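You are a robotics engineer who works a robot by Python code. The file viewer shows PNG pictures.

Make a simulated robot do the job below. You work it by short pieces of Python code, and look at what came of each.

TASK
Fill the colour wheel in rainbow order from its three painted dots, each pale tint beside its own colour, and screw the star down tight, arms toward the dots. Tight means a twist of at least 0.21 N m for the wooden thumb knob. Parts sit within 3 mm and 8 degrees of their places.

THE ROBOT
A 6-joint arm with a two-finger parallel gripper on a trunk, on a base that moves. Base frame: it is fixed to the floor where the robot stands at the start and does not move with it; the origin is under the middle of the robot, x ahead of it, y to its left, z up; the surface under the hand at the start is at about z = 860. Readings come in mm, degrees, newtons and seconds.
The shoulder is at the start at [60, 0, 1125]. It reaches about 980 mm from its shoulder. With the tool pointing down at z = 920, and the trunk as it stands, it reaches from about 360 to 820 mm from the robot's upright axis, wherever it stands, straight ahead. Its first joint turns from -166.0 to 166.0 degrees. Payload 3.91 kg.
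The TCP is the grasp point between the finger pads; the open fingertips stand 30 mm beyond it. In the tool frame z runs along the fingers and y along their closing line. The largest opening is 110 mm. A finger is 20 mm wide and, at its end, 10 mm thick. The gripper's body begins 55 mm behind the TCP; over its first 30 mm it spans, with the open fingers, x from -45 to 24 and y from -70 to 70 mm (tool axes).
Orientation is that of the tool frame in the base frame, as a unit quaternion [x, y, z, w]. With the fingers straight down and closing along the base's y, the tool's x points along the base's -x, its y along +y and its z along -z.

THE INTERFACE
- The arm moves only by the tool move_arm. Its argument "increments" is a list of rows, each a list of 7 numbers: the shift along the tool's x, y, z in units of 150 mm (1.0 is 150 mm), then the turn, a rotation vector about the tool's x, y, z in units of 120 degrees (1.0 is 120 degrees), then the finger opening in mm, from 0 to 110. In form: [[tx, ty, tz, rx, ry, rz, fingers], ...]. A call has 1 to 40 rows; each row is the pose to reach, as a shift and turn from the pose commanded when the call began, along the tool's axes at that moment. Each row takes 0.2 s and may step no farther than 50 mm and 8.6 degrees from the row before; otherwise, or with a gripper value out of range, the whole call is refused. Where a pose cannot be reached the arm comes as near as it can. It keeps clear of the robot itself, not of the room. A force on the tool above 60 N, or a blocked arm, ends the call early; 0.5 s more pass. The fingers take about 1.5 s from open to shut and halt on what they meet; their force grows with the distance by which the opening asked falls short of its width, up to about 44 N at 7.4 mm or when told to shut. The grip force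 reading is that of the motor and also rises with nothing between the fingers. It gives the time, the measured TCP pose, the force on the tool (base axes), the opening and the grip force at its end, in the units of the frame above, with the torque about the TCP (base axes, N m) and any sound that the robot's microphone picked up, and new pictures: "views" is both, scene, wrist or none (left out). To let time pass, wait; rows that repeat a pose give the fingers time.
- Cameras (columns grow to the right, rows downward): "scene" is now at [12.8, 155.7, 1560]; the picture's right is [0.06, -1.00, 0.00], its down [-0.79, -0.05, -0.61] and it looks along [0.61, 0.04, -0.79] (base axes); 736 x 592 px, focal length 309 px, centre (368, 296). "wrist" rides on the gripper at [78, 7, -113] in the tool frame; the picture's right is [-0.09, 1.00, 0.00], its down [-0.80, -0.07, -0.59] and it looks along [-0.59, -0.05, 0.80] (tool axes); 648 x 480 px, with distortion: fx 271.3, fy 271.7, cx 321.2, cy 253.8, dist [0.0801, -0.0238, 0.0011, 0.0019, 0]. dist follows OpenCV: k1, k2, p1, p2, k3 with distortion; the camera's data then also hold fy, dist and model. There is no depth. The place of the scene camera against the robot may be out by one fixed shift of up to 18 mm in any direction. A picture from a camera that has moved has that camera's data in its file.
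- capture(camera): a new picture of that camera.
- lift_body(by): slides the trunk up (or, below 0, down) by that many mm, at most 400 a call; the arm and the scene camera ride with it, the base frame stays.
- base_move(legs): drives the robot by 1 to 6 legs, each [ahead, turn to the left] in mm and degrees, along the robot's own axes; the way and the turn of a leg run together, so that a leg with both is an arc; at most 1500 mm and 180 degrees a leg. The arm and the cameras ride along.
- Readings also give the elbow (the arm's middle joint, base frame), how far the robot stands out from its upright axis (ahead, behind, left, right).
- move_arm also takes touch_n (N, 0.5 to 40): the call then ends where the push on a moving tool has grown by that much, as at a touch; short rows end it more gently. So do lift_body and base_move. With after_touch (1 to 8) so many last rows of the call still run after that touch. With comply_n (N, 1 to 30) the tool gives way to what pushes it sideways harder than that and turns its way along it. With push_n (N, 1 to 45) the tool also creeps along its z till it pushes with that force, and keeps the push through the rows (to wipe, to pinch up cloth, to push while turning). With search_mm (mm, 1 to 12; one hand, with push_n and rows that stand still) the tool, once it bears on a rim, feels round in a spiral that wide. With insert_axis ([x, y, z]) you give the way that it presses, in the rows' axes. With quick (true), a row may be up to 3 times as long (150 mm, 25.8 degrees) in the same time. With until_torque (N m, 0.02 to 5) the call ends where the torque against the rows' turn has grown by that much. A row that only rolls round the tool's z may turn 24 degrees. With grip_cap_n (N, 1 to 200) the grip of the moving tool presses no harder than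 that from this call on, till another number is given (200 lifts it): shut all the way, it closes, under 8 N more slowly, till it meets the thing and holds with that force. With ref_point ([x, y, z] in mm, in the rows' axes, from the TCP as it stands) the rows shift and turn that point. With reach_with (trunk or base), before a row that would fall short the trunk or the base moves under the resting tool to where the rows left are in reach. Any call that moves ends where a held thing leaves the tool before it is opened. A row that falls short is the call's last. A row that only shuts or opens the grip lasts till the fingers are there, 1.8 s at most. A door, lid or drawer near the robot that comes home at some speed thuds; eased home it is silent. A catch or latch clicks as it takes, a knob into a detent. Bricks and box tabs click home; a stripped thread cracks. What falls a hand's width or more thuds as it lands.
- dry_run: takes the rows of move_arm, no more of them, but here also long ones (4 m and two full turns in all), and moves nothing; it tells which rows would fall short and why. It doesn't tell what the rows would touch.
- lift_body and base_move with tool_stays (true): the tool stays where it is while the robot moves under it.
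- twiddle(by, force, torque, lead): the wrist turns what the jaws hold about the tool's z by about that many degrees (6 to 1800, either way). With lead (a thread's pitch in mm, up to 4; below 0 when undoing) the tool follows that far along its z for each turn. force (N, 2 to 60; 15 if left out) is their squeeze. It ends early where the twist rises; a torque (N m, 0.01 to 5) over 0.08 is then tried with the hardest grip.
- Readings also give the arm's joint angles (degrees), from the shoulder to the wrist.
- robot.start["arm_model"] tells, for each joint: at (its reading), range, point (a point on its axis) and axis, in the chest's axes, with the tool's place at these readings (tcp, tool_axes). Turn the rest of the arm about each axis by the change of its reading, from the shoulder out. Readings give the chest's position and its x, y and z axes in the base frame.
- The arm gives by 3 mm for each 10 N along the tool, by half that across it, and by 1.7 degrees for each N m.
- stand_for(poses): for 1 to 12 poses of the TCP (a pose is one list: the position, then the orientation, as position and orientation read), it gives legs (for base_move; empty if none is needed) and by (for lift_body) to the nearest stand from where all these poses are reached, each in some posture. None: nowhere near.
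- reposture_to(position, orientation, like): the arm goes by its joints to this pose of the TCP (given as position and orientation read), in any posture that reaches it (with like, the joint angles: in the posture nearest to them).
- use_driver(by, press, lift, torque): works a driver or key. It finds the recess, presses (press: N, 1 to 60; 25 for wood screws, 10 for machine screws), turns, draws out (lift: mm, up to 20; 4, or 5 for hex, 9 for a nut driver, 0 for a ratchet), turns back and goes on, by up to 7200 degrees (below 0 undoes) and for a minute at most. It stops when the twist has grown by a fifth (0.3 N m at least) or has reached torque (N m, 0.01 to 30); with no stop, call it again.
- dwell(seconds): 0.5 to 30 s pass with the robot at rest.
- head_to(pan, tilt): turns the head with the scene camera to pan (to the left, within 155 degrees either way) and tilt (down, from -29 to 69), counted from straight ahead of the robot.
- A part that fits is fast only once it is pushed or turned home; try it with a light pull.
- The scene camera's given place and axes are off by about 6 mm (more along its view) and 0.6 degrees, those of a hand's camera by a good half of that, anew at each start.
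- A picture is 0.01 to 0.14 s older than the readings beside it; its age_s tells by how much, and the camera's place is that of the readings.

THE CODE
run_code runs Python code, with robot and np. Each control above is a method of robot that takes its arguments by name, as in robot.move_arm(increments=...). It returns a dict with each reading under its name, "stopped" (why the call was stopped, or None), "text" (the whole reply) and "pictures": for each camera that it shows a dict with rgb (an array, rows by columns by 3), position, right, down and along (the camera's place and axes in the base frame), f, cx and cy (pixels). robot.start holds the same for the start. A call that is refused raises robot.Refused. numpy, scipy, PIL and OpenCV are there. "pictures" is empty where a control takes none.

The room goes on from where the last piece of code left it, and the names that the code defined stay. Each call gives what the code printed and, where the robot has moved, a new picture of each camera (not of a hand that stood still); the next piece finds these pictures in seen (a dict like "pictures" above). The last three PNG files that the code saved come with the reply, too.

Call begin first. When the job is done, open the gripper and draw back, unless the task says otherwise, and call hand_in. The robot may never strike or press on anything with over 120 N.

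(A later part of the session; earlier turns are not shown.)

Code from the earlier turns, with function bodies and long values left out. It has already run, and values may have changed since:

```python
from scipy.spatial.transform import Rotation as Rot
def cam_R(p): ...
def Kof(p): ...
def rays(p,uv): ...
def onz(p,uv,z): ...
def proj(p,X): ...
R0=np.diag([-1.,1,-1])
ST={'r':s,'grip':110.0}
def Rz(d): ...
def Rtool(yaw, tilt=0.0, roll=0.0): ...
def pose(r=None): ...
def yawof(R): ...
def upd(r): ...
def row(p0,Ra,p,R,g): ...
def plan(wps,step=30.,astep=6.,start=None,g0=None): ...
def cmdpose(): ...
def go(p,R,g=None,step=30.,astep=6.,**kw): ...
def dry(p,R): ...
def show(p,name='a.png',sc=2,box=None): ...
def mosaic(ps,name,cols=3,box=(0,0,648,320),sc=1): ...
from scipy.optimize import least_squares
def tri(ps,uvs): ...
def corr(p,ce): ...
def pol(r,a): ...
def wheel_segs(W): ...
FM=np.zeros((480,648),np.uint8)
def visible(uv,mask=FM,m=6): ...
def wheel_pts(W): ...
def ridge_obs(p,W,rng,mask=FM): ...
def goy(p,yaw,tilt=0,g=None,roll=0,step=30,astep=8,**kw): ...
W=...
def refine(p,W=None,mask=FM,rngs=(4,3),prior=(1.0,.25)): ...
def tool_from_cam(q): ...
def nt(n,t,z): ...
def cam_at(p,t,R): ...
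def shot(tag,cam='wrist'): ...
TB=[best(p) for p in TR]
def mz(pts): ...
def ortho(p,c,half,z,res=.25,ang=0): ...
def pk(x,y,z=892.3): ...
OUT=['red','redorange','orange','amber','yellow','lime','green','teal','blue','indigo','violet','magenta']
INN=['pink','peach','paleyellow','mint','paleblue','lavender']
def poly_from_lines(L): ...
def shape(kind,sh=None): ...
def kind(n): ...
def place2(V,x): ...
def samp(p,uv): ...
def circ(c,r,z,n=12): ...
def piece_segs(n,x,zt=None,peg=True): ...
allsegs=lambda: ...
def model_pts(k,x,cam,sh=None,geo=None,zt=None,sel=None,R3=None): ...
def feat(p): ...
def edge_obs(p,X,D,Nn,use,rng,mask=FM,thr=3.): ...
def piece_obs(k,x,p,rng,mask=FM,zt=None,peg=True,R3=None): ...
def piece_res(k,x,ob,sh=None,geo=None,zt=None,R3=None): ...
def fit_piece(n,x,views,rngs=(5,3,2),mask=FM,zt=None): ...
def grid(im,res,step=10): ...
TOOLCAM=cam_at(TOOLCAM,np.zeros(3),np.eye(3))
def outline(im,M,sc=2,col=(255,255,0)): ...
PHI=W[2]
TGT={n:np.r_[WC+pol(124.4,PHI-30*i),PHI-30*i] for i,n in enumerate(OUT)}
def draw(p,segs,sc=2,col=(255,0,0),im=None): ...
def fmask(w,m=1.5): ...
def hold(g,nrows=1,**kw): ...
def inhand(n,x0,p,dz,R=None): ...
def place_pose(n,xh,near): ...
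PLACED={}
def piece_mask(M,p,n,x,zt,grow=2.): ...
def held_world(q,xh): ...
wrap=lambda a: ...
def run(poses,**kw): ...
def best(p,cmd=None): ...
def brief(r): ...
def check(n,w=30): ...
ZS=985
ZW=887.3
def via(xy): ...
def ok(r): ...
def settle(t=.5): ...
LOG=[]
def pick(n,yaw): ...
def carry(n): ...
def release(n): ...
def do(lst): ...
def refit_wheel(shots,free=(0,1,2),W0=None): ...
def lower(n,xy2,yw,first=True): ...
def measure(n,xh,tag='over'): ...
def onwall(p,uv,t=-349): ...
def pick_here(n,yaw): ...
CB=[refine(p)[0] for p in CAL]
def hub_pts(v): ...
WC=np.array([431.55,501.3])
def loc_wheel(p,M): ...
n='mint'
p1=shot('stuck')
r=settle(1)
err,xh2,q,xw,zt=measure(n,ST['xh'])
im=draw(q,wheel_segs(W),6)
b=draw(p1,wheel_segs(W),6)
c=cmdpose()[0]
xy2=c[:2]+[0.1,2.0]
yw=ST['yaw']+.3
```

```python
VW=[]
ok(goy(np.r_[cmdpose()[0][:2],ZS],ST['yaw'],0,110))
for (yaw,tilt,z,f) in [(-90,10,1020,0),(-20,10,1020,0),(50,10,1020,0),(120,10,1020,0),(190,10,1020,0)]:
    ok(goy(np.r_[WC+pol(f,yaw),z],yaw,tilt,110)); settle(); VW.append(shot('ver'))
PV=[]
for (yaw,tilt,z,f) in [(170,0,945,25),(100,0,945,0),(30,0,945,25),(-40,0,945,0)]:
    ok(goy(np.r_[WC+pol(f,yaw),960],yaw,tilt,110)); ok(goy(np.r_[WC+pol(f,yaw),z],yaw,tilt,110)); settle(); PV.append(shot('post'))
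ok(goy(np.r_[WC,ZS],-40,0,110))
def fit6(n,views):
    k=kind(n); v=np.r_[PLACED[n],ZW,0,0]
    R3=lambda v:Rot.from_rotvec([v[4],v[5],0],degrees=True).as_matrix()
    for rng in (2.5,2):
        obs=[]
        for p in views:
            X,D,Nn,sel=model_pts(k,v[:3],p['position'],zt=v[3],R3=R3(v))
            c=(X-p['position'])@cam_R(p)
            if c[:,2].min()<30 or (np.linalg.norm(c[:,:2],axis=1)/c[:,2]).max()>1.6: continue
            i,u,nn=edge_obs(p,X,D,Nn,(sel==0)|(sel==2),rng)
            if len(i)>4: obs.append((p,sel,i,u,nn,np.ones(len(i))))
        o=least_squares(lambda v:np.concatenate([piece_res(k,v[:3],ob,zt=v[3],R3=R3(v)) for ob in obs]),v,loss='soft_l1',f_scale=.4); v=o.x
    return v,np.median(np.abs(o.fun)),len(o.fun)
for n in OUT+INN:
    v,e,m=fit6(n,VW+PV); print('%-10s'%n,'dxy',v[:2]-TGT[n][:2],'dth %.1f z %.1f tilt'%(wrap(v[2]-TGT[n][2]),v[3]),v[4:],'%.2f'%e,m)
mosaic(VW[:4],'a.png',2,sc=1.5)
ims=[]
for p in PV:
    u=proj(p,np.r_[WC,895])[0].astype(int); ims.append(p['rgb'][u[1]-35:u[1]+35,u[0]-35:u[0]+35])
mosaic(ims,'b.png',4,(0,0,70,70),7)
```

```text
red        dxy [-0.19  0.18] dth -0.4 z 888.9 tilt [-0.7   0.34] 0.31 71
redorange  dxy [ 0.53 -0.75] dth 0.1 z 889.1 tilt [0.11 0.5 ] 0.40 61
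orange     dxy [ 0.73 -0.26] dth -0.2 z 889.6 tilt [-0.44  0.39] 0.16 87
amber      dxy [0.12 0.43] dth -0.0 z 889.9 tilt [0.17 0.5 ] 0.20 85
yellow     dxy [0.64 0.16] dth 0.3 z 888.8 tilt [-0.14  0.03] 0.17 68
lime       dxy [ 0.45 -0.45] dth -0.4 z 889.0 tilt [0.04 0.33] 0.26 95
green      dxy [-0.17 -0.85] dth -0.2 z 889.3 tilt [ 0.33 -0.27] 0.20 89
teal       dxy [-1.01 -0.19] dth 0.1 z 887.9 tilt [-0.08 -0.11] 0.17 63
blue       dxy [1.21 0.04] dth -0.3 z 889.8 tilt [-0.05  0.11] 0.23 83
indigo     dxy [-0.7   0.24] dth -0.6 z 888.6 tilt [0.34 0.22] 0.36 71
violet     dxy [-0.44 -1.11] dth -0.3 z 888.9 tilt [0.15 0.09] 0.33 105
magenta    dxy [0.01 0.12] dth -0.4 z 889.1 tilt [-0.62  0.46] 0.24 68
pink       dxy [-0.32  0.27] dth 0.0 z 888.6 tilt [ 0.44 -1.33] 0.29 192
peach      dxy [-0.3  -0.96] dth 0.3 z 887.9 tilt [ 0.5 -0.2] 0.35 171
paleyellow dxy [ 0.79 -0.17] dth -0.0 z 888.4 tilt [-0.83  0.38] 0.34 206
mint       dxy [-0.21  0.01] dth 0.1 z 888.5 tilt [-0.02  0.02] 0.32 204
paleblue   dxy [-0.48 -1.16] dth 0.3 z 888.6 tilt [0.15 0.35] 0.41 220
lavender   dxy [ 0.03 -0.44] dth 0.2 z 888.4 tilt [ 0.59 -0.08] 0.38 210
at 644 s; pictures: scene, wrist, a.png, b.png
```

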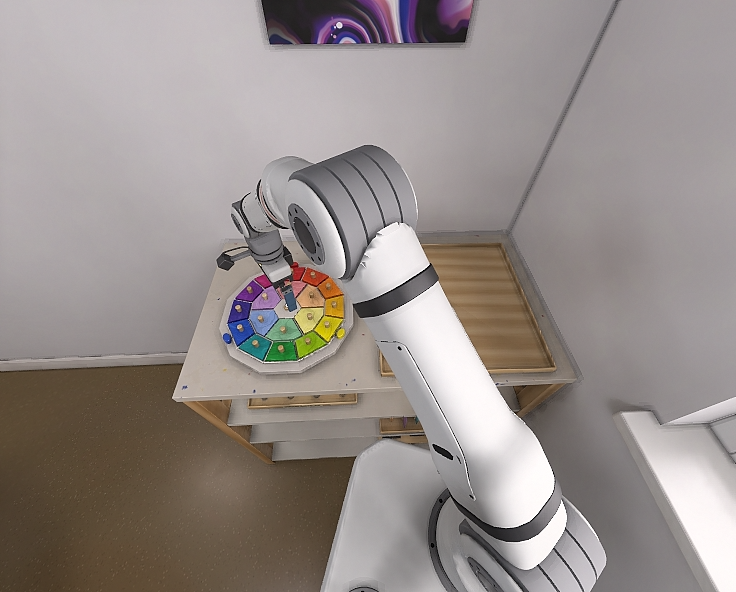

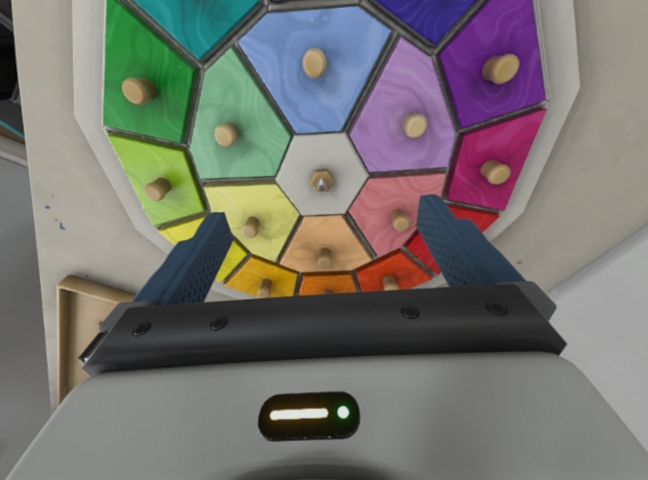

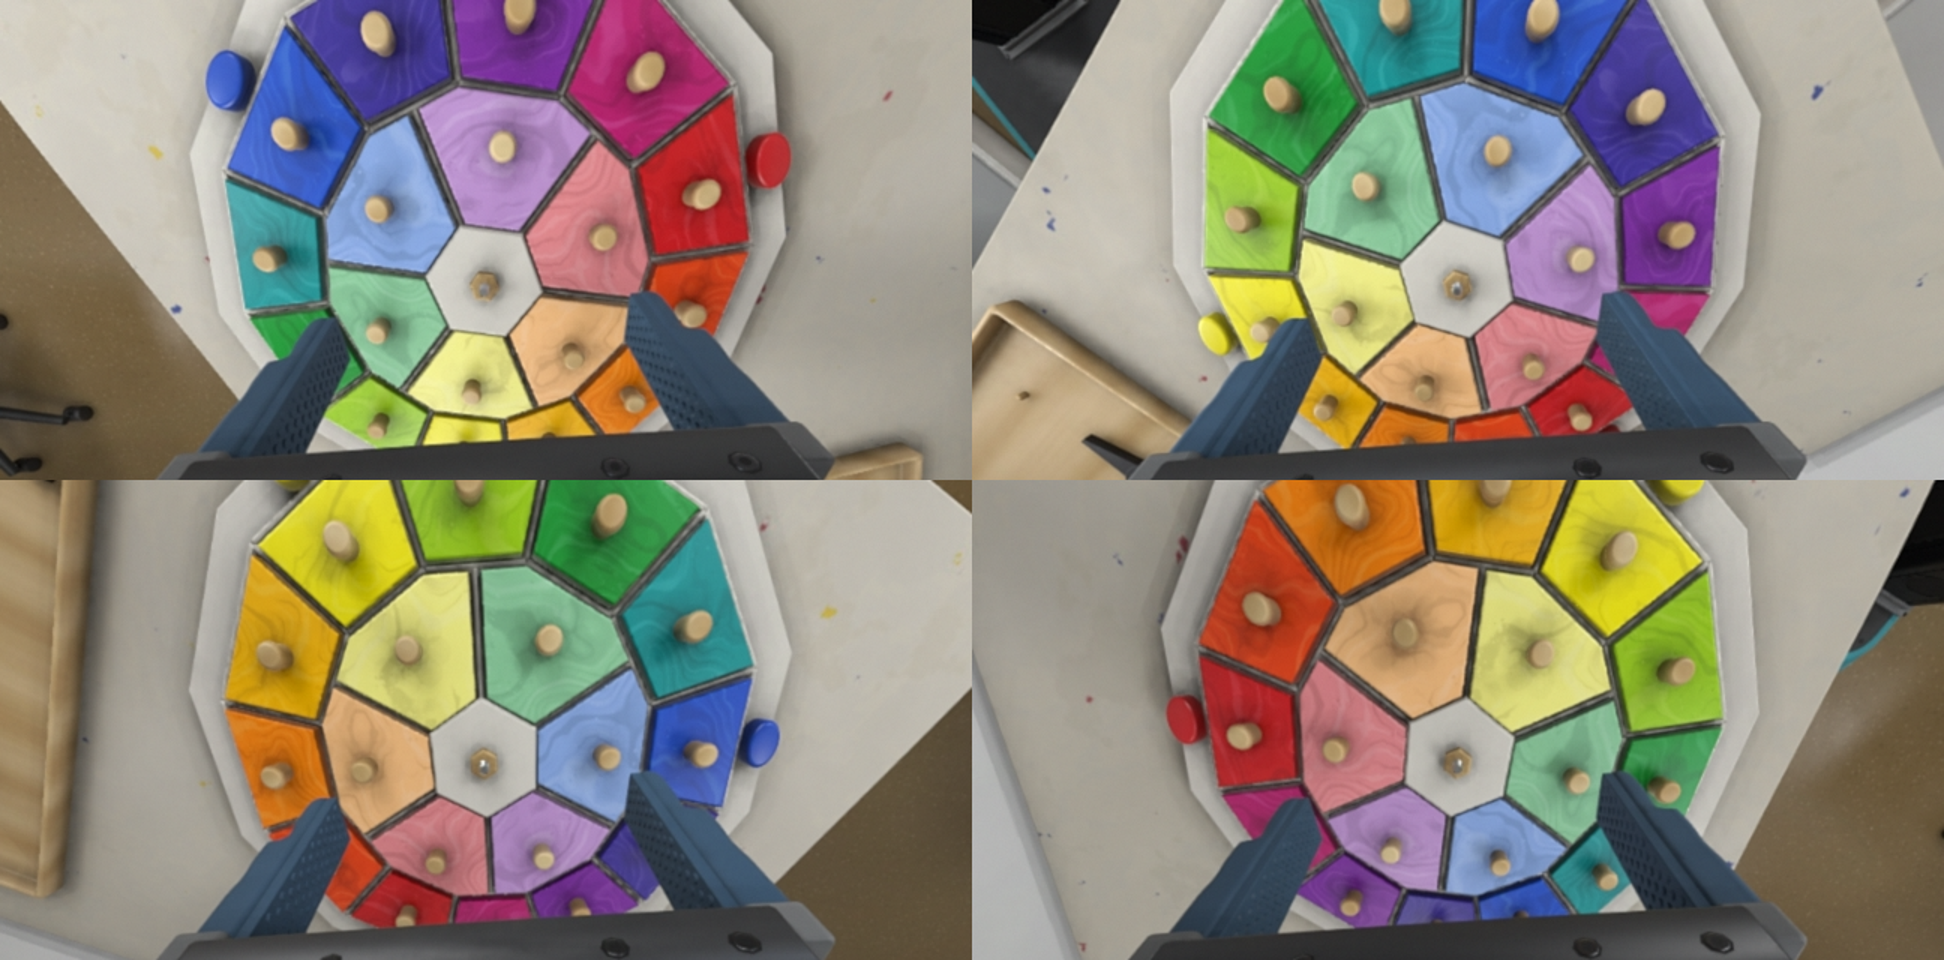

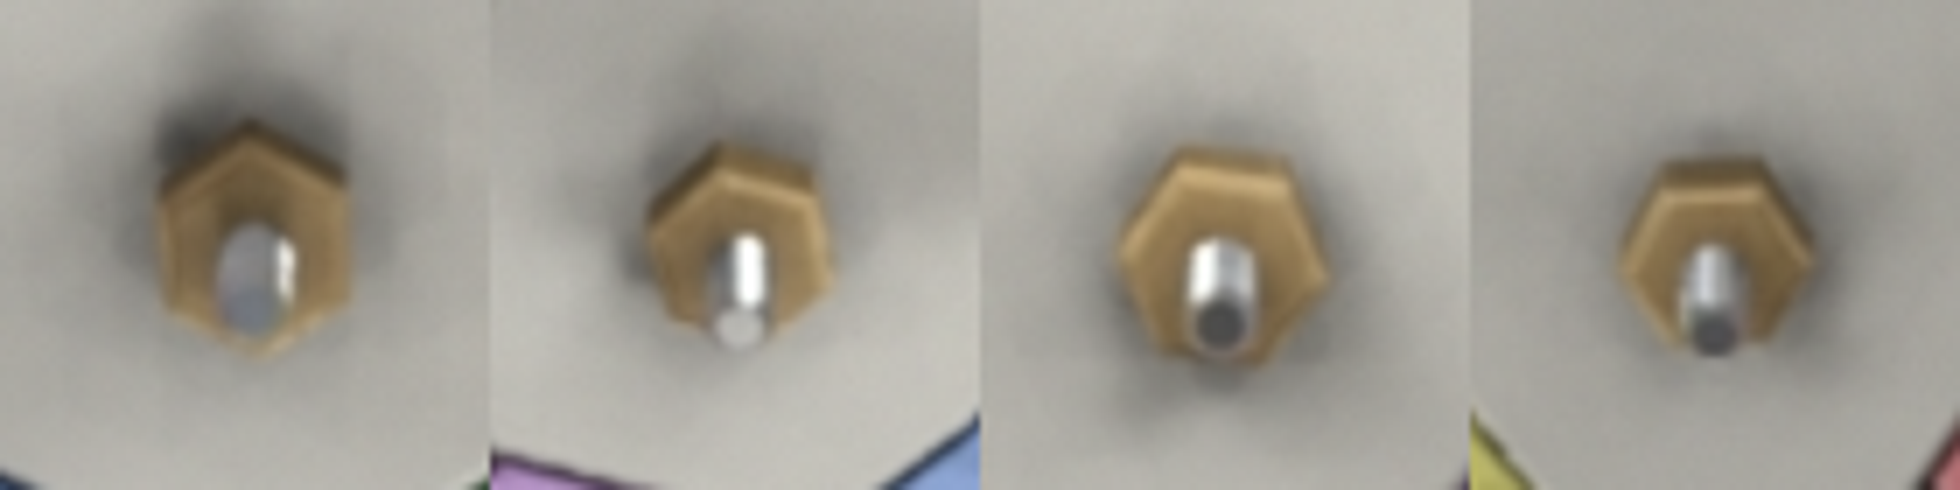

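```python
def pv(i,x,y):
    u=proj(PV[i],np.r_[WC,895])[0].astype(int); return (u[0]-35+(x-490*i+.5)/7-.5,u[1]-35+(y+.5)/7-.5)
print('tip',tri(PV,[pv(0,253,312),pv(1,739,327),pv(2,1220,325),pv(3,1714,334)]))
def hex_pts(v,k=6):
    X=[];D=[];Nn=[]
    for i in range(k):
        a=v[2]+360/k*i
        for t in (-.5,0,.5):
            X.append(np.r_[v[:2]+pol(v[3],a)+pol(t*v[3]*np.tan(np.pi/k),a+90),v[4]]); D.append(np.r_[pol(1,a+90),0]); Nn.append(np.r_[pol(1,a),0])
    return np.array(X),np.array(D),np.array(Nn)
def fit_hex(v,views,side=-1,rngs=(3,2),k=6):
    v=np.array(v,float)
    for rng in rngs:
        X,D,Nn=hex_pts(v,k); OB=[edge_obs(q,X,D,Nn,side*((q['position']-X)*Nn).sum(1)>0,rng,thr=2) for q in views]
        o=least_squares(lambda v:np.concatenate([((proj(q,hex_pts(v,k)[0][i])-u)*nn).sum(1) for q,(i,u,nn) in zip(views,OB) if len(i)]),v,loss='soft_l1',f_scale=.5); v=o.x
    return v,np.median(np.abs(o.fun)),len(o.fun)
print('hex top',fit_hex([WC[0],WC[1],PHI,8,896],CB+PV+VW))
print('hex bottom',fit_hex([WC[0],WC[1],PHI,8,889],CB+PV+VW,1))
SV=[];KV=[]
S0=np.array([477.35,196.43]); K0=np.array([662.45,246.95])
ok(goy(np.r_[S0,ZS],-40,0,110))
for (yaw,z,f) in [(-40,935,45),(40,935,10),(110,935,45)]:
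    ok(goy(np.r_[S0+pol(f,yaw),z],yaw,0,110)); settle(); SV.append(shot('star'))
ok(goy(np.r_[K0,960],80,0,110))
for (yaw,z,f,tilt) in [(80,930,-10,0),(20,930,40,0),(-40,935,-50,-15)]:
    ok(goy(np.r_[K0+pol(f,yaw),z],yaw,tilt,110)); settle(); KV.append(shot('knob'))
ok(goy(np.r_[600,230,ZS],0,0,110))
ims=[]
for p,c in [(p,np.r_[S0,873]) for p in SV]+[(p,np.r_[K0,878]) for p in KV]:
    u=proj(p,c)[0].astype(int); im=np.pad(p['rgb'],((100,100),(100,100),(0,0))); ims.append(im[u[1]+100-65:u[1]+100+65,u[0]+100-65:u[0]+100+65])
mosaic(ims,'a.png',3,(0,0,130,130),5)
```

```text
tip (array([431.66, 500.89, 910.31]), [array([0.4, 0. ]), array([-0.2,  0.1]), array([ 0.3, -0.8]), array([0.6, 0.4])])
hex top (array([431.9 , 501.32,  16.89,   7.99, 896.84]), np.float64(0.22184652555299753), 253)
hex bottom (array([431.83, 501.41,  18.07,   7.82, 890.4 ]), np.float64(0.22584932174332426), 225)
at 663 s; pictures: scene, wrist, a.png
```

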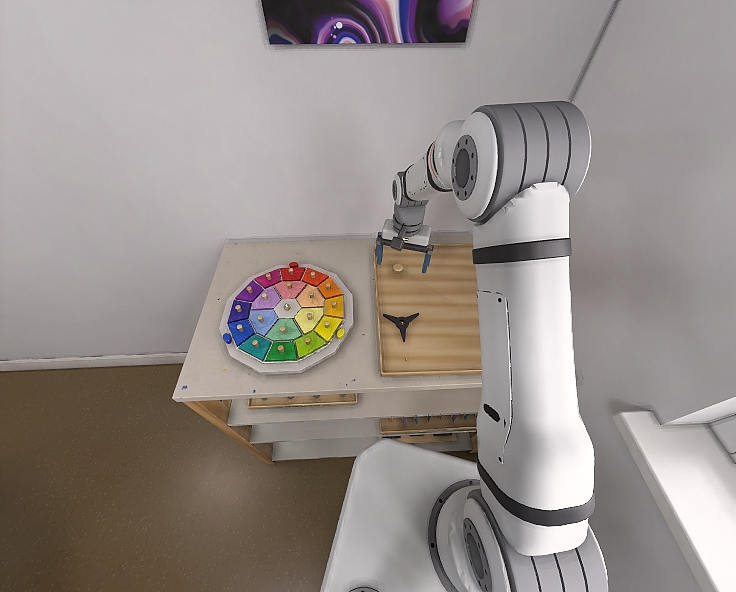

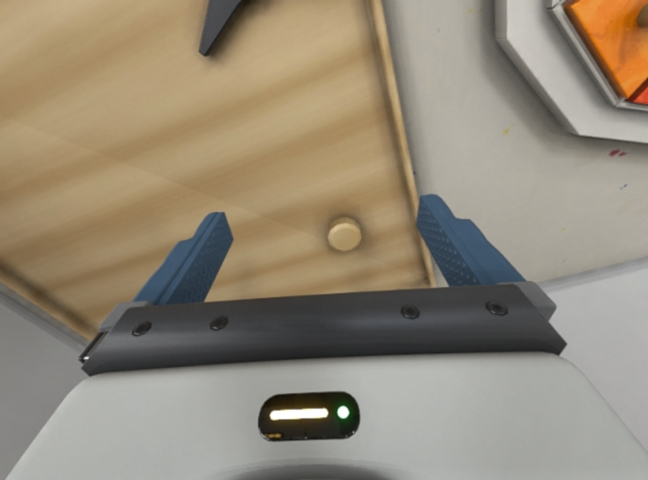

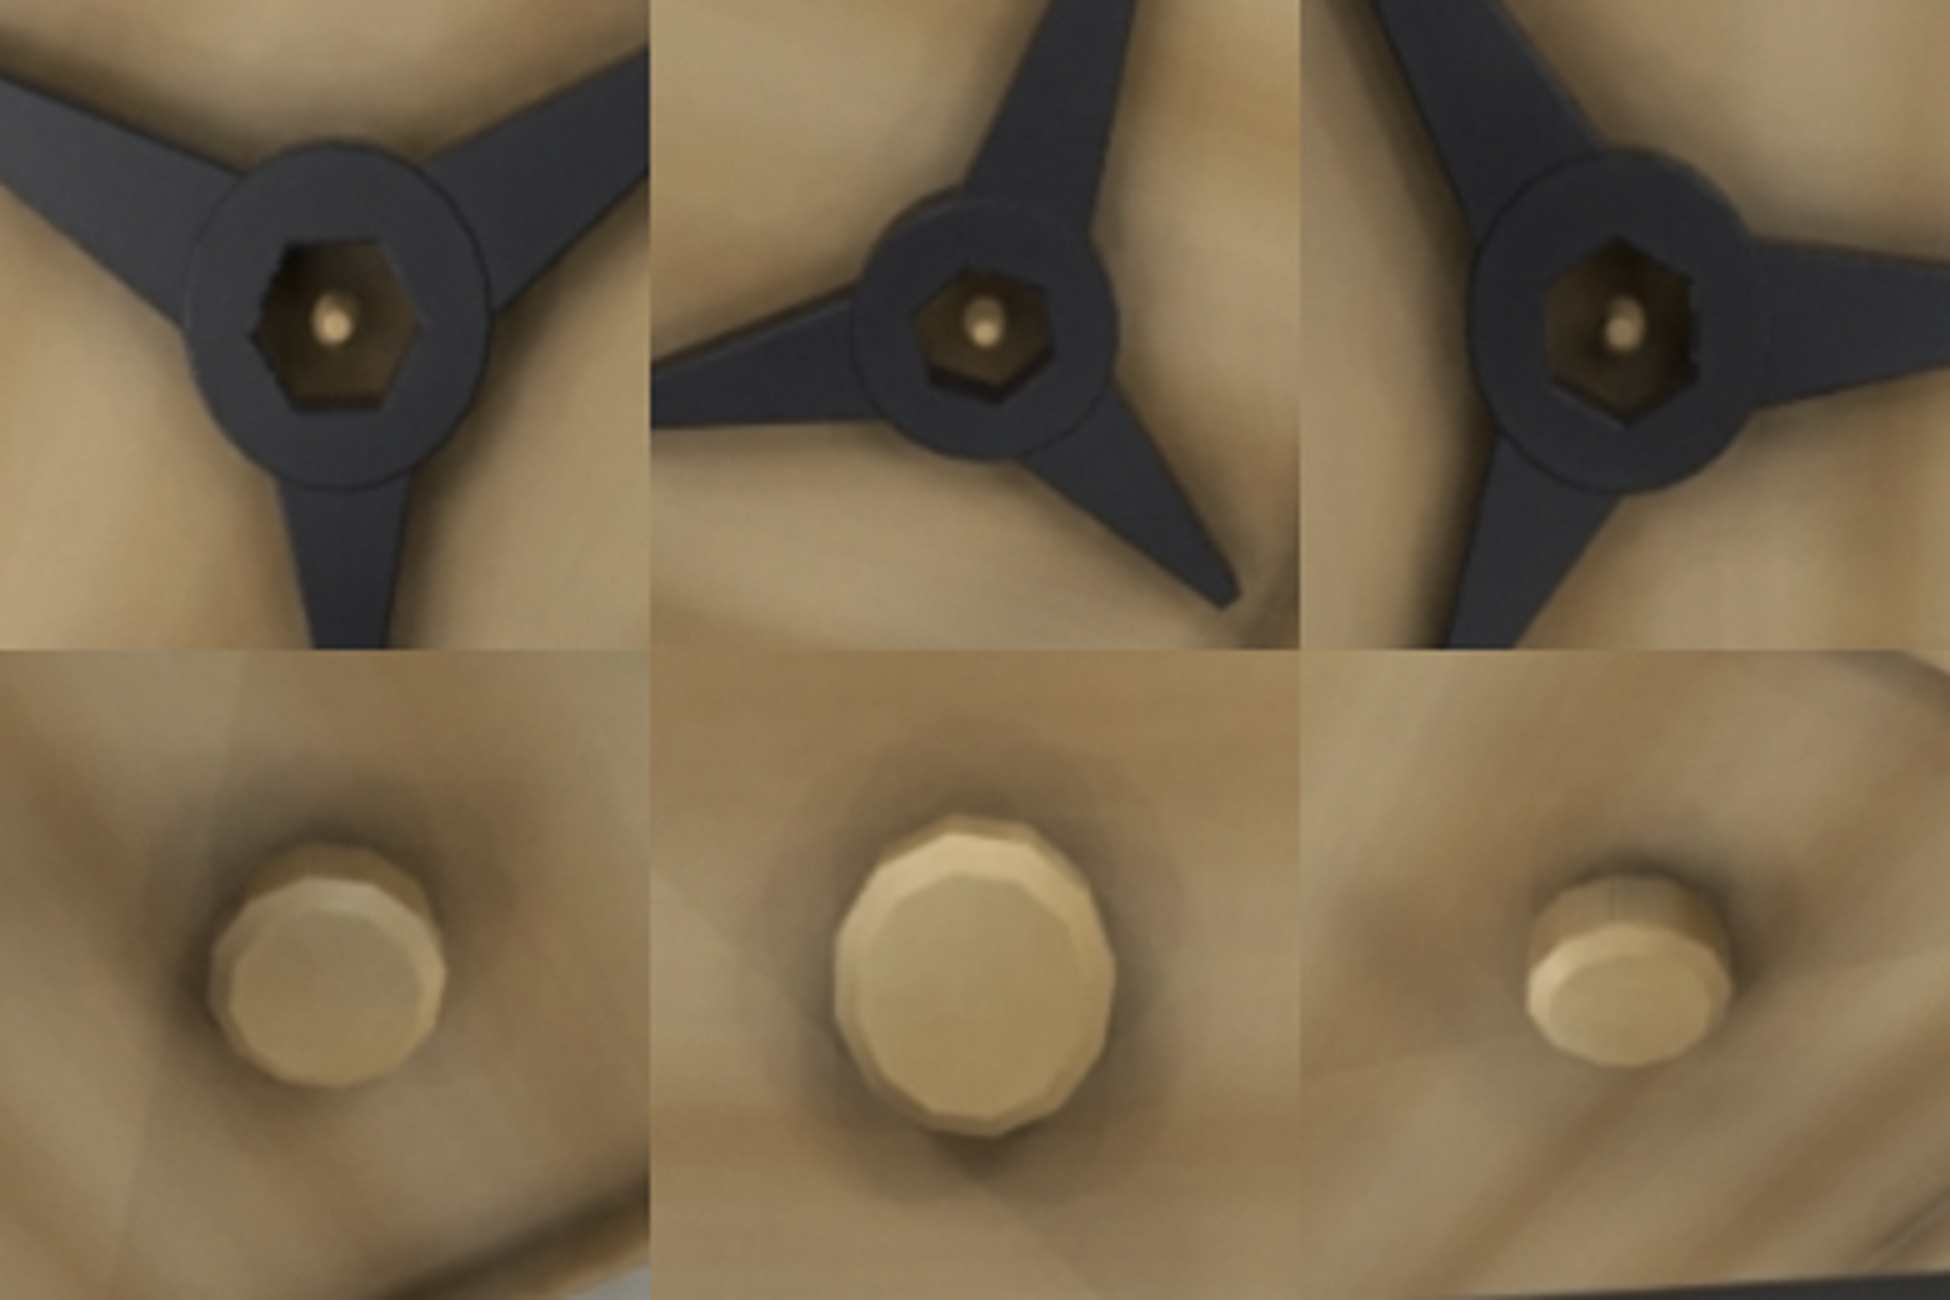

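```python
# star params: x,y,th,zt, Rhub, w0 (half width at r=17), w1 (half width at r=54), L, hole apothem, thick
def star_pts(v,cam,sel=None):
    x,y,th,zt,Rh,w0,w1,L,ah,tk=v; X=[];D=[];Nn=[];ty=[]
    for k in range(3):
        M=Rz(th+120*k)
        for sg in (1,-1):
            d=np.array([37,sg*(w1-w0),0]); d/=np.linalg.norm(d); nn=np.array([-d[1]*sg,d[0]*sg,0])
            for r_ in (23,30,37,44,50):
                X.append(M@[r_,sg*(w0+(w1-w0)*(r_-17)/37),0]); D.append(M@d); Nn.append(M@nn); ty.append(0)
        X.append(M@[L,0,0]); D.append(M@[0,1,0]); Nn.append(M@[1,0,0]); ty.append(0)
        for a in (45,60,75):
            X.append(M@np.r_[pol(Rh,a),0]); D.append(M@np.r_[pol(1,a+90),0]); Nn.append(M@np.r_[pol(1,a),0]); ty.append(0)
        for a in (0,60):
            for t in (-2,2):
                X.append(M@np.r_[pol(ah,a)+pol(t,a+90),0]); D.append(M@np.r_[pol(1,a+90),0]); Nn.append(M@np.r_[-pol(1,a),0]); ty.append(1)
    X=np.array(X)+[x,y,zt]; D=np.array(D); Nn=np.array(Nn)
    if sel is None: sel=(((cam-X)*Nn).sum(1)>0).astype(int)
    X[sel==1,2]-=tk
    return X,D,Nn,sel,np.array(ty)
def fit_star(v,views,free,rngs=(4,2.5,2),mask=FM,hole=True):
    v=np.array(v,float); free=list(free)
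    for rng in rngs:
        OB=[]
        for q in views:
            X,D,Nn,sel,ty=star_pts(v,q['position']); OB.append((q,sel)+edge_obs(q,X,D,Nn,(ty==0)|hole,rng,mask,thr=2))
        def f(x):
            w=v.copy(); w[free]=x
            return np.concatenate([((proj(q,star_pts(w,None,sel)[0][i])-u)*nn).sum(1)*np.where(sel[i]==1,.5,1) for q,sel,i,u,nn in OB if len(i)])
        o=least_squares(f,v[free],loss='soft_l1',f_scale=.5); v[free]=o.x
    return v,np.median(np.abs(o.fun)),len(o.fun)
def star_segs(v):
    x,y,th,zt,Rh,w0,w1,L,ah,tk=v; S=circ(v[:2],Rh,zt,24); c=np.array([x,y,zt])
    for k in range(3):
        M=Rz(th+120*k); wl=w0+(w1-w0)*(L-17)/37; Q=[c+M@q for q in ([17,w0,0],[L,wl,0],[L,-wl,0],[17,-w0,0])]; S+=list(zip(Q[:-1],Q[1:]))
    Q=[c+np.r_[pol(ah/.866,th+30+60*k),0] for k in range(7)]; return S+list(zip(Q[:-1],Q[1:]))
STAR,e,m=fit_star([477.35,196.43,197,874,17.5,8.3,1.8,55,8.5,7.5],SV+[TB[0],TB[3],TB[5]],range(10)); print(STAR,e,m)
mosaic([draw(p,star_segs(STAR),3,(255,255,255))[0:800,600:1350] for p in SV],'a.png',3,(0,0,750,800),.85)
print('knob',fit_hex([K0[0],K0[1],10,15.5,880],KV+[TB[1],TB[2]],k=12),fit_hex([K0[0],K0[1],25,15.5,880],KV+[TB[1],TB[2]],k=12))
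print('knob bottom',fit_hex([K0[0],K0[1],10,15.5,867],KV+[TB[1],TB[2]],side=1,k=12))
mosaic([grid(ortho(p,K0,25,880,.1,0),.1,5) for p in KV],'b.png',3,(0,0,500,500))
```

```text
[478.21 197.28 196.97 873.77  17.85   8.44   2.32  55.75   8.68   6.97] 0.24194623807996077 294
knob (array([663.03, 246.56,   7.48,  15.42, 880.51]), np.float64(0.40585393751242665), 90) (array([662.79, 246.52,  27.81,  15.33, 880.7 ]), np.float64(0.5532597220164965), 92)
knob bottom (array([662.67, 247.22,   5.4 ,  13.83, 864.81]), np.float64(0.4446774605852231), 57)
at 663 s; pictures: a.png, b.png
```

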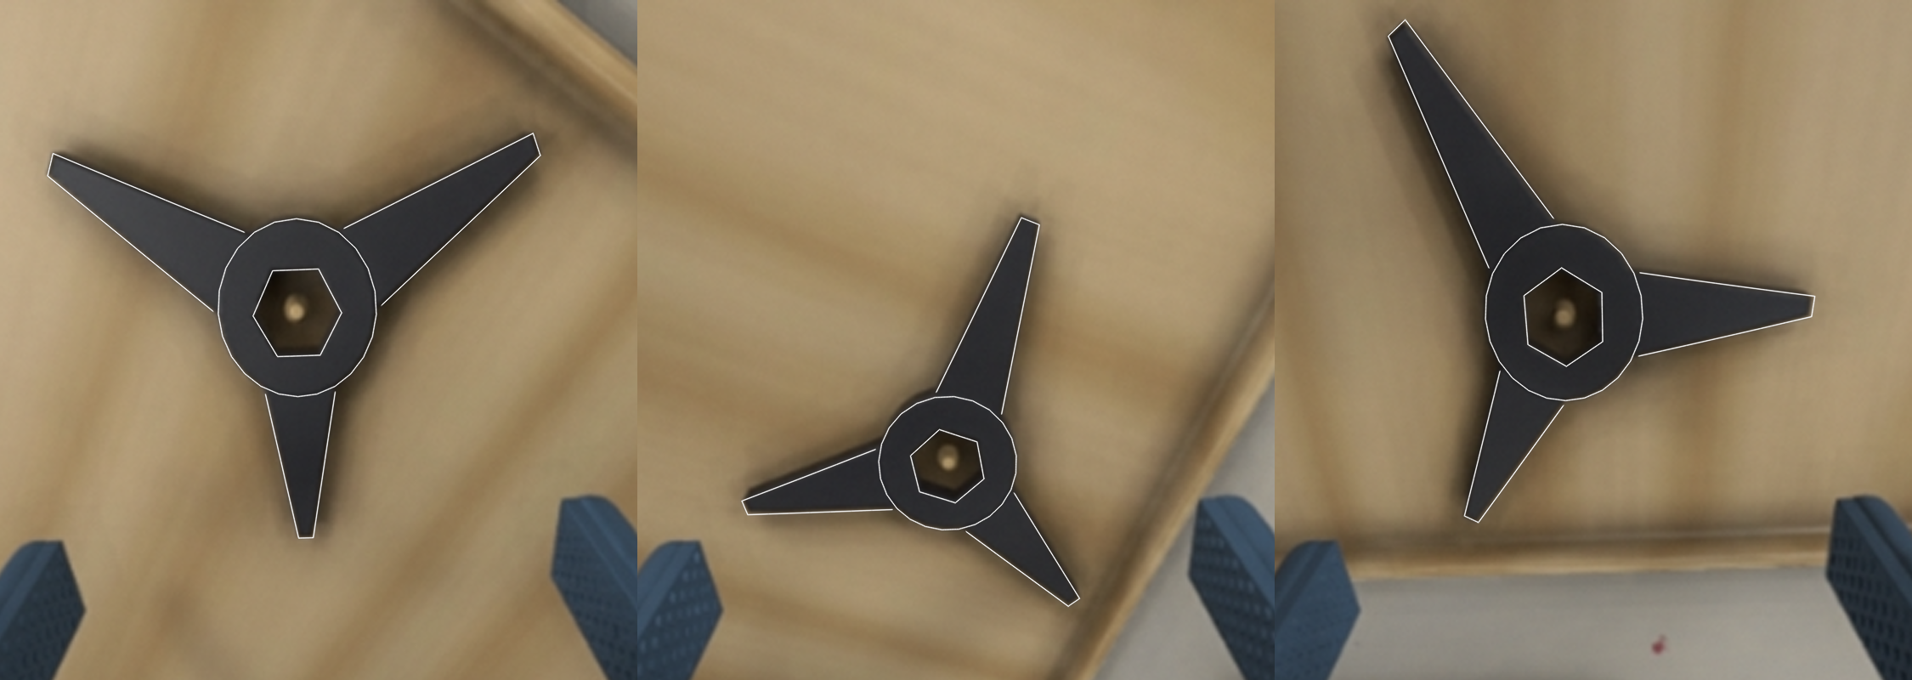

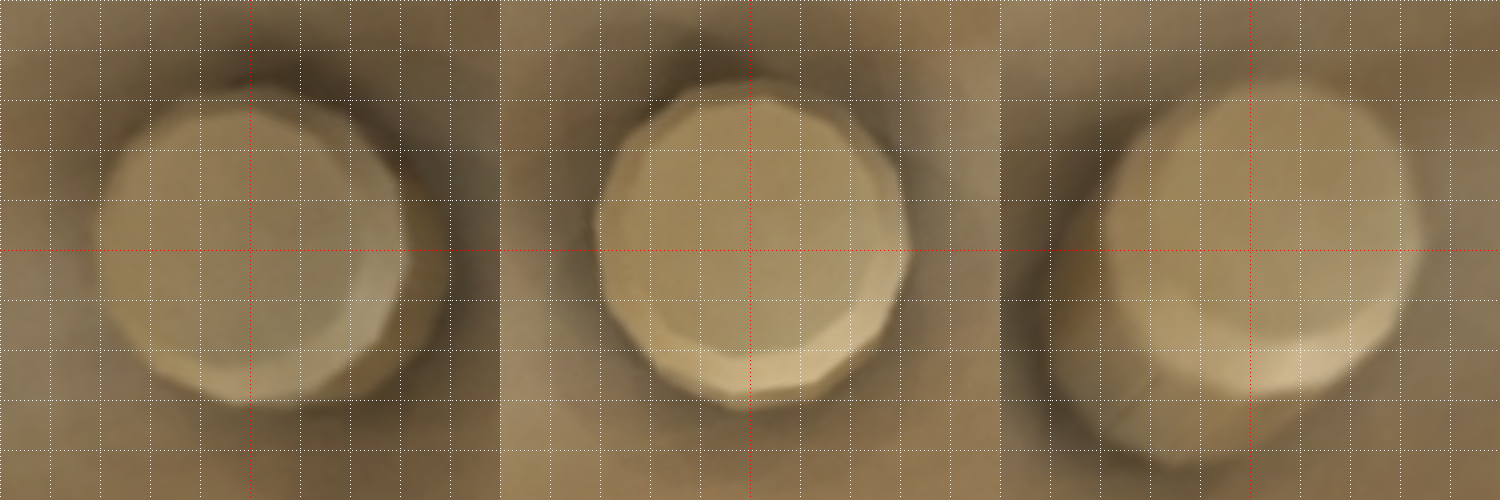

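```python
p=SV[0]
for uv,y in [((222.3,212.5),-55),((232.5,239),-55),((419.5,197),55),((416.5,222),55)]:
    d=rays(TOOLCAM,uv)[0]; o=TOOLCAM['position']; print(o+d*(y-o[1])/d[1], o+d*(30-o[2])/d[2])
show(p,'b.png',10,(190,185,250,260))
ys=STAR[2]-240
xy=STAR[:2]+pol(10,ys)
ok(goy(np.r_[xy,960],ys,0,52)); ok(goy(np.r_[xy,915],ys,0,52,step=12)); r=settle(); brief(r)
p=shot('starhover'); v,e,m=fit_star(STAR,[p],[0,1,2],mask=fmask(52)); print(v[:3],e,m)
show(draw(p,star_segs(v),4,(255,255,255))[300:1300,700:1900],'a.png',1)
```

```text
[ 10.5  -55.    26.29] [  8.67 -56.67  30.  ]
[ -8.33 -55.    27.67] [ -9.78 -56.04  30.  ]
[ 9.61 55.   27.82] [ 8.53 55.75 30.  ]
[-5.47 55.   26.78] [-7.42 56.11 30.  ]
t 667.4 p [484.9 190.5 914.7] yaw -43.2 F [-0.5, -0.4, -0.3] T [0.03, 0.02, -0.01] w 52.8 gf 0.1 J7 67.4 
[478.06 197.55 196.98] 0.10572922388138026 52
at 667 s; pictures: scene, wrist, b.png, a.png
```

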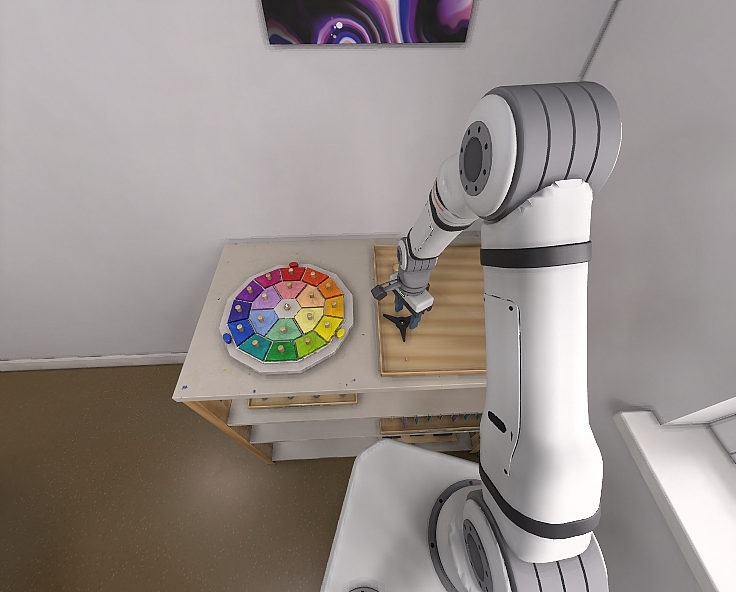

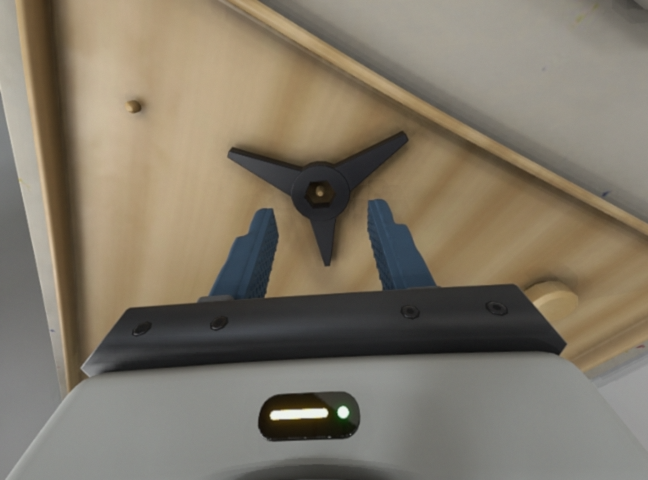

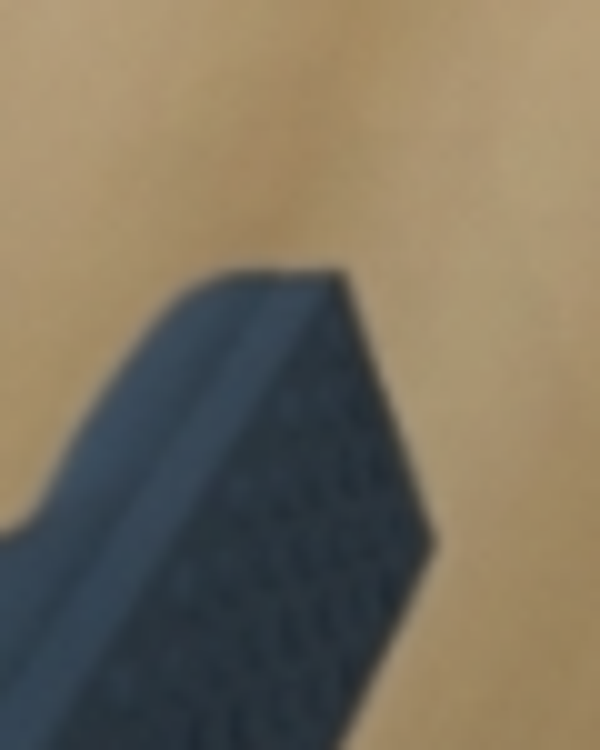

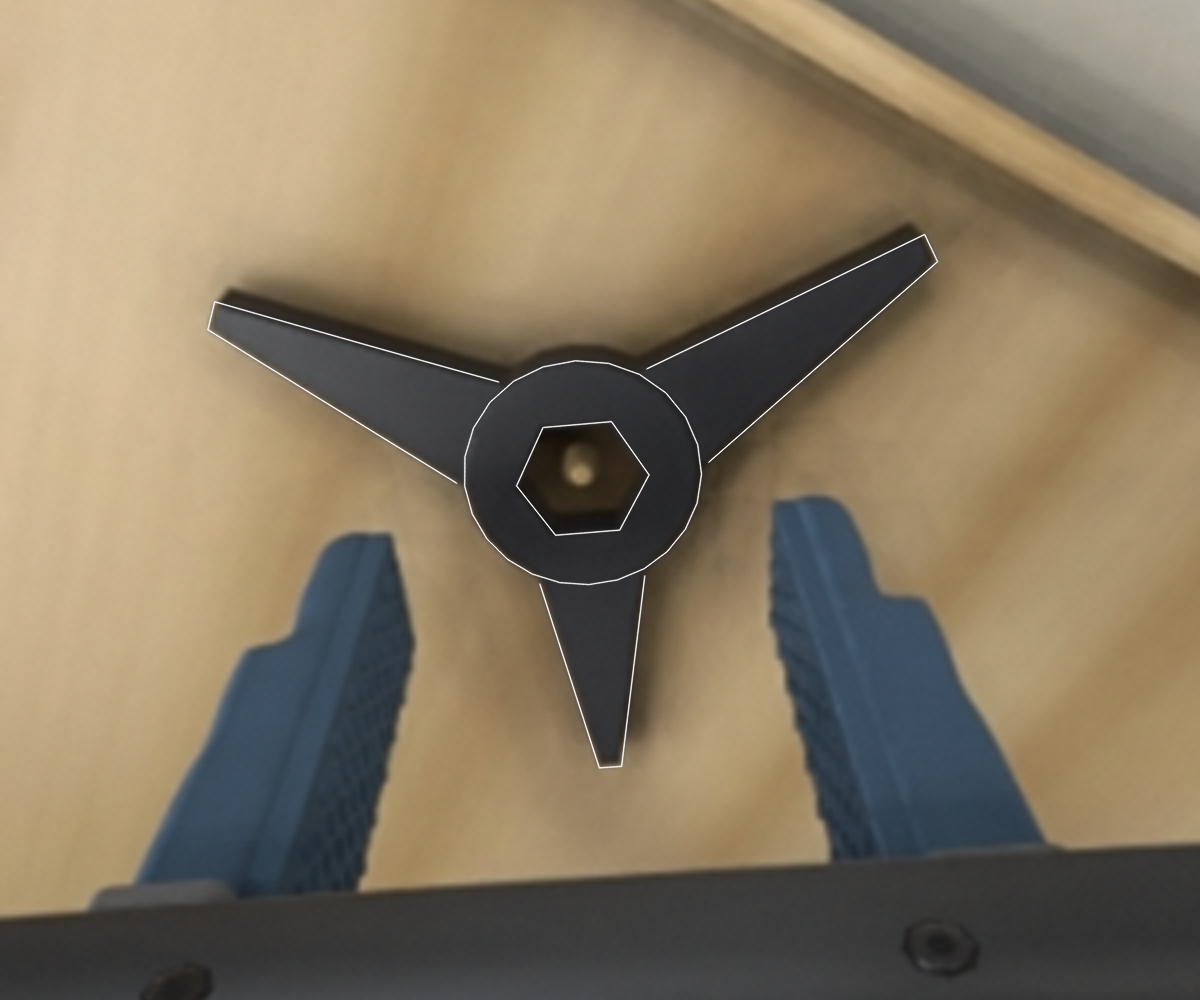

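```python
STAR[:3]=(STAR[:3]+v[:3])/2
xy=STAR[:2]+pol(9.0,ys)
ok(goy(np.r_[xy,902],ys,0,50,step=4,touch_n=5))
r=goy(np.r_[xy,891],ys,0,50,step=.7,touch_n=3); brief(r); zf=r['position'][2]
p=shot('floor'); print(p['t'],cmdpose()[0])
r=goy(np.r_[xy,cmdpose()[0][2]+.9],ys,0,50,step=2); brief(r)
p=shot('pre'); v,e,m=fit_star(STAR,[p],[0,1,2],mask=fmask(50)); print('star rel tool',Rz(-ys)[:2,:2]@(v[:2]-p['t'][:2]),v[2],p['t'])
r=hold(0,2,grip_cap_n=20); brief(r); r=settle(); brief(r)
p=shot('stargrip'); ZSG=p['t'][2]; v,e,m=fit_star(STAR,[p],[0,1,2],mask=fmask(35)); print('star rel tool',Rz(-ys)[:2,:2]@(v[:2]-p['t'][:2]),v[2],e,m,p['t'])
show(draw(p,star_segs(v),4,(255,255,255))[300:1300,700:1900],'a.png',1)
```

```text
t 671.6 p [484.  192.4 896.2] yaw -43.2 F [-0.5, -0.7, 0.4] T [0.02, -0.02, 0.03] w 50.1 gf 0.1 J7 67.4 stopped in row 12: the force on the tool changed by as much as was ask
[484.78 191.62 896.05] [484.73 191.25 896.19]
t 671.9 p [484.2 192.1 896.5] yaw -43.2 F [-0.3, 0.0, -0.1] T [0.0, -0.01, 0.0] w 50.1 gf 0.0 J7 67.6 
star rel tool [-8.57  0.15] 196.9769651034258 [484.39 191.39 896.95]
t 674.9 p [485.7 190.6 897.7] yaw -43.3 F [3.4, -2.6, 0.8] T [-0.07, -0.07, 0.05] w 17.2 gf 15.9 J7 68.3 
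t 675.4 p [485.7 190.6 897.7] yaw -43.3 F [3.0, -3.4, 0.5] T [-0.06, -0.05, 0.0] w 17.2 gf 16.2 J7 68.3 
star rel tool [-9.5  -1.21] 194.61643339053288 0.3647421706859483 9 [485.5  190.81 897.58]
at 675 s; pictures: scene, wrist, a.png
```

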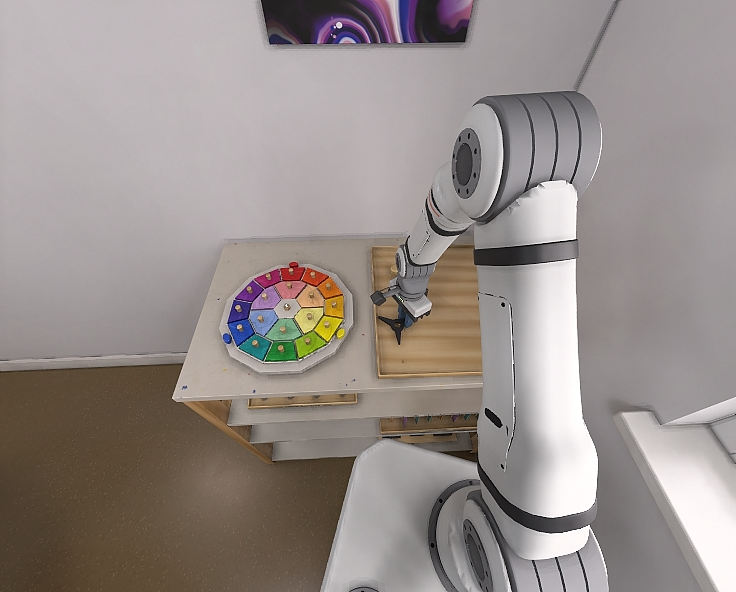

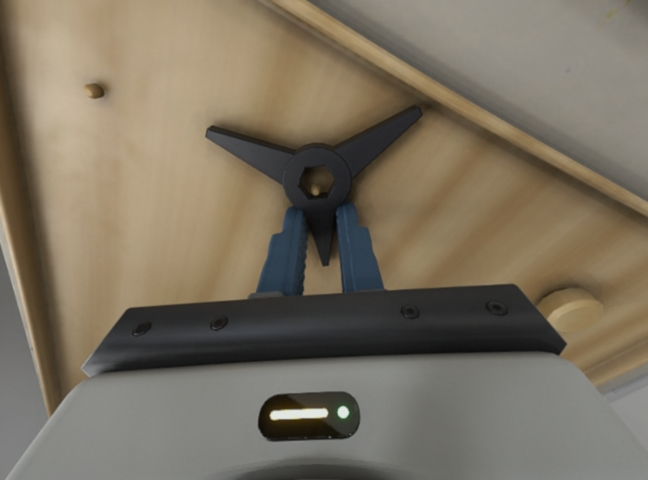

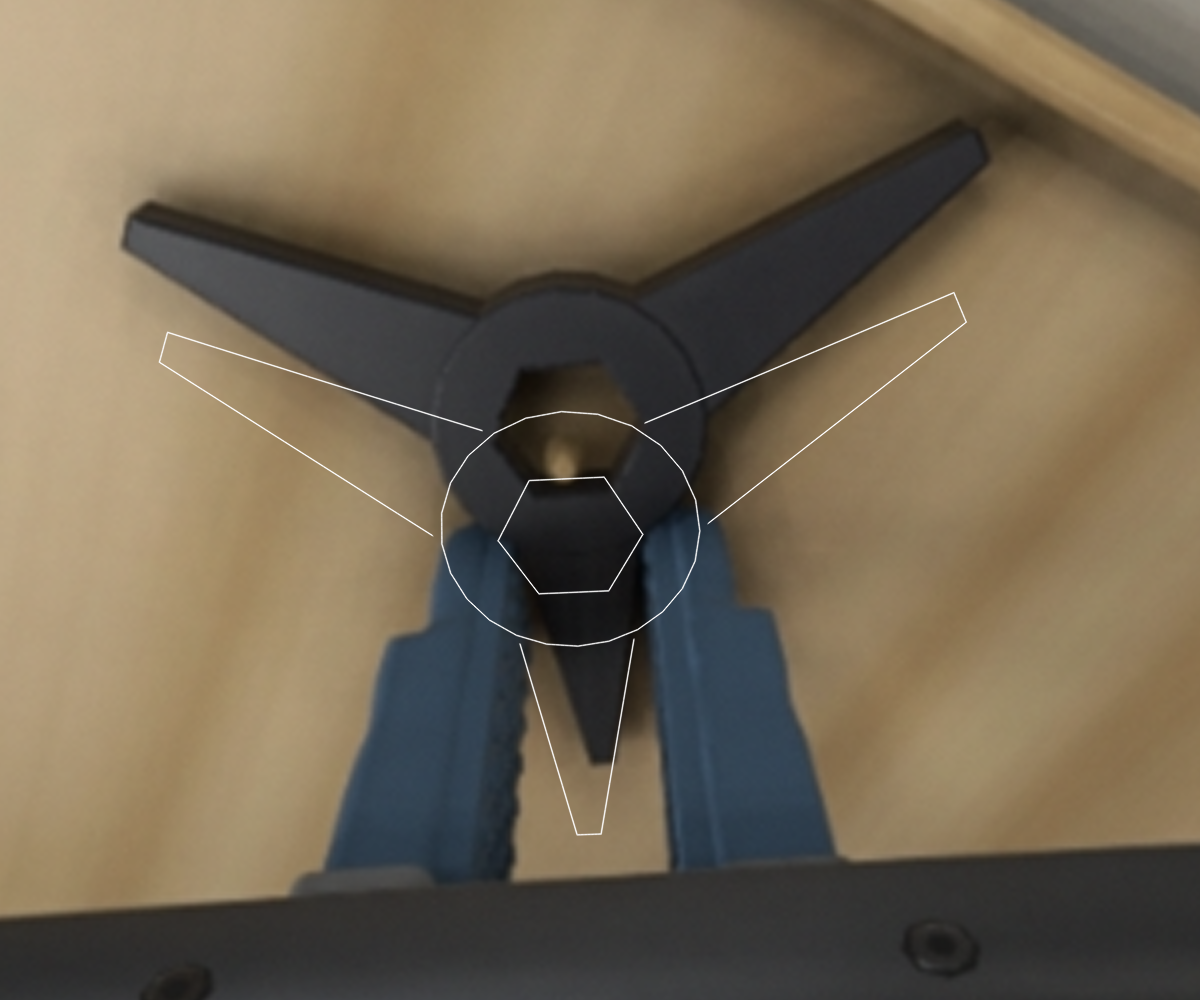

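```python
def star_hand(p,x0,dz,free=(0,1,2),w=17,rngs=(5,3,2)):
    q=cam_at(p,np.array([0,0,dz]),R0); q.pop('feat',None)
    v=STAR.copy(); v[:3]=x0; v[3]=0
    v,e,m=fit_star(v,[q],free,rngs,fmask(w)); return v,e,m,q
DZS=ZSG-STAR[3]
v,e,m,q=star_hand(p,[-25,-1,242],DZS,rngs=(7,5,3,2)); print(v[:4],e,m,DZS)
c=cmdpose()[0]
r=goy(c+np.r_[pol(4,ys),0],ys,0,0,step=1); r=settle(1); brief(r)
p=shot('s2'); v,e,m,q=star_hand(p,v[:3],DZS); print(v[:4],e,m)
show(draw(q,star_segs(v),4,(255,255,255))[300:1300,700:1900],'a.png',1)
```

```text
[-24.48  -0.08 240.14   0.  ] 0.2576577100811063 48 23.803781803181437
t 678.0 p [488.1 188.1 896.2] yaw -43.1 F [0.1, 0.2, 0.2] T [0.0, -0.01, -0.04] w 16.2 gf 18.0 J7 67.4 
[-25.01  -0.06 240.14   0.  ] 0.21855480580862996 46
at 678 s; pictures: scene, wrist, a.png
```

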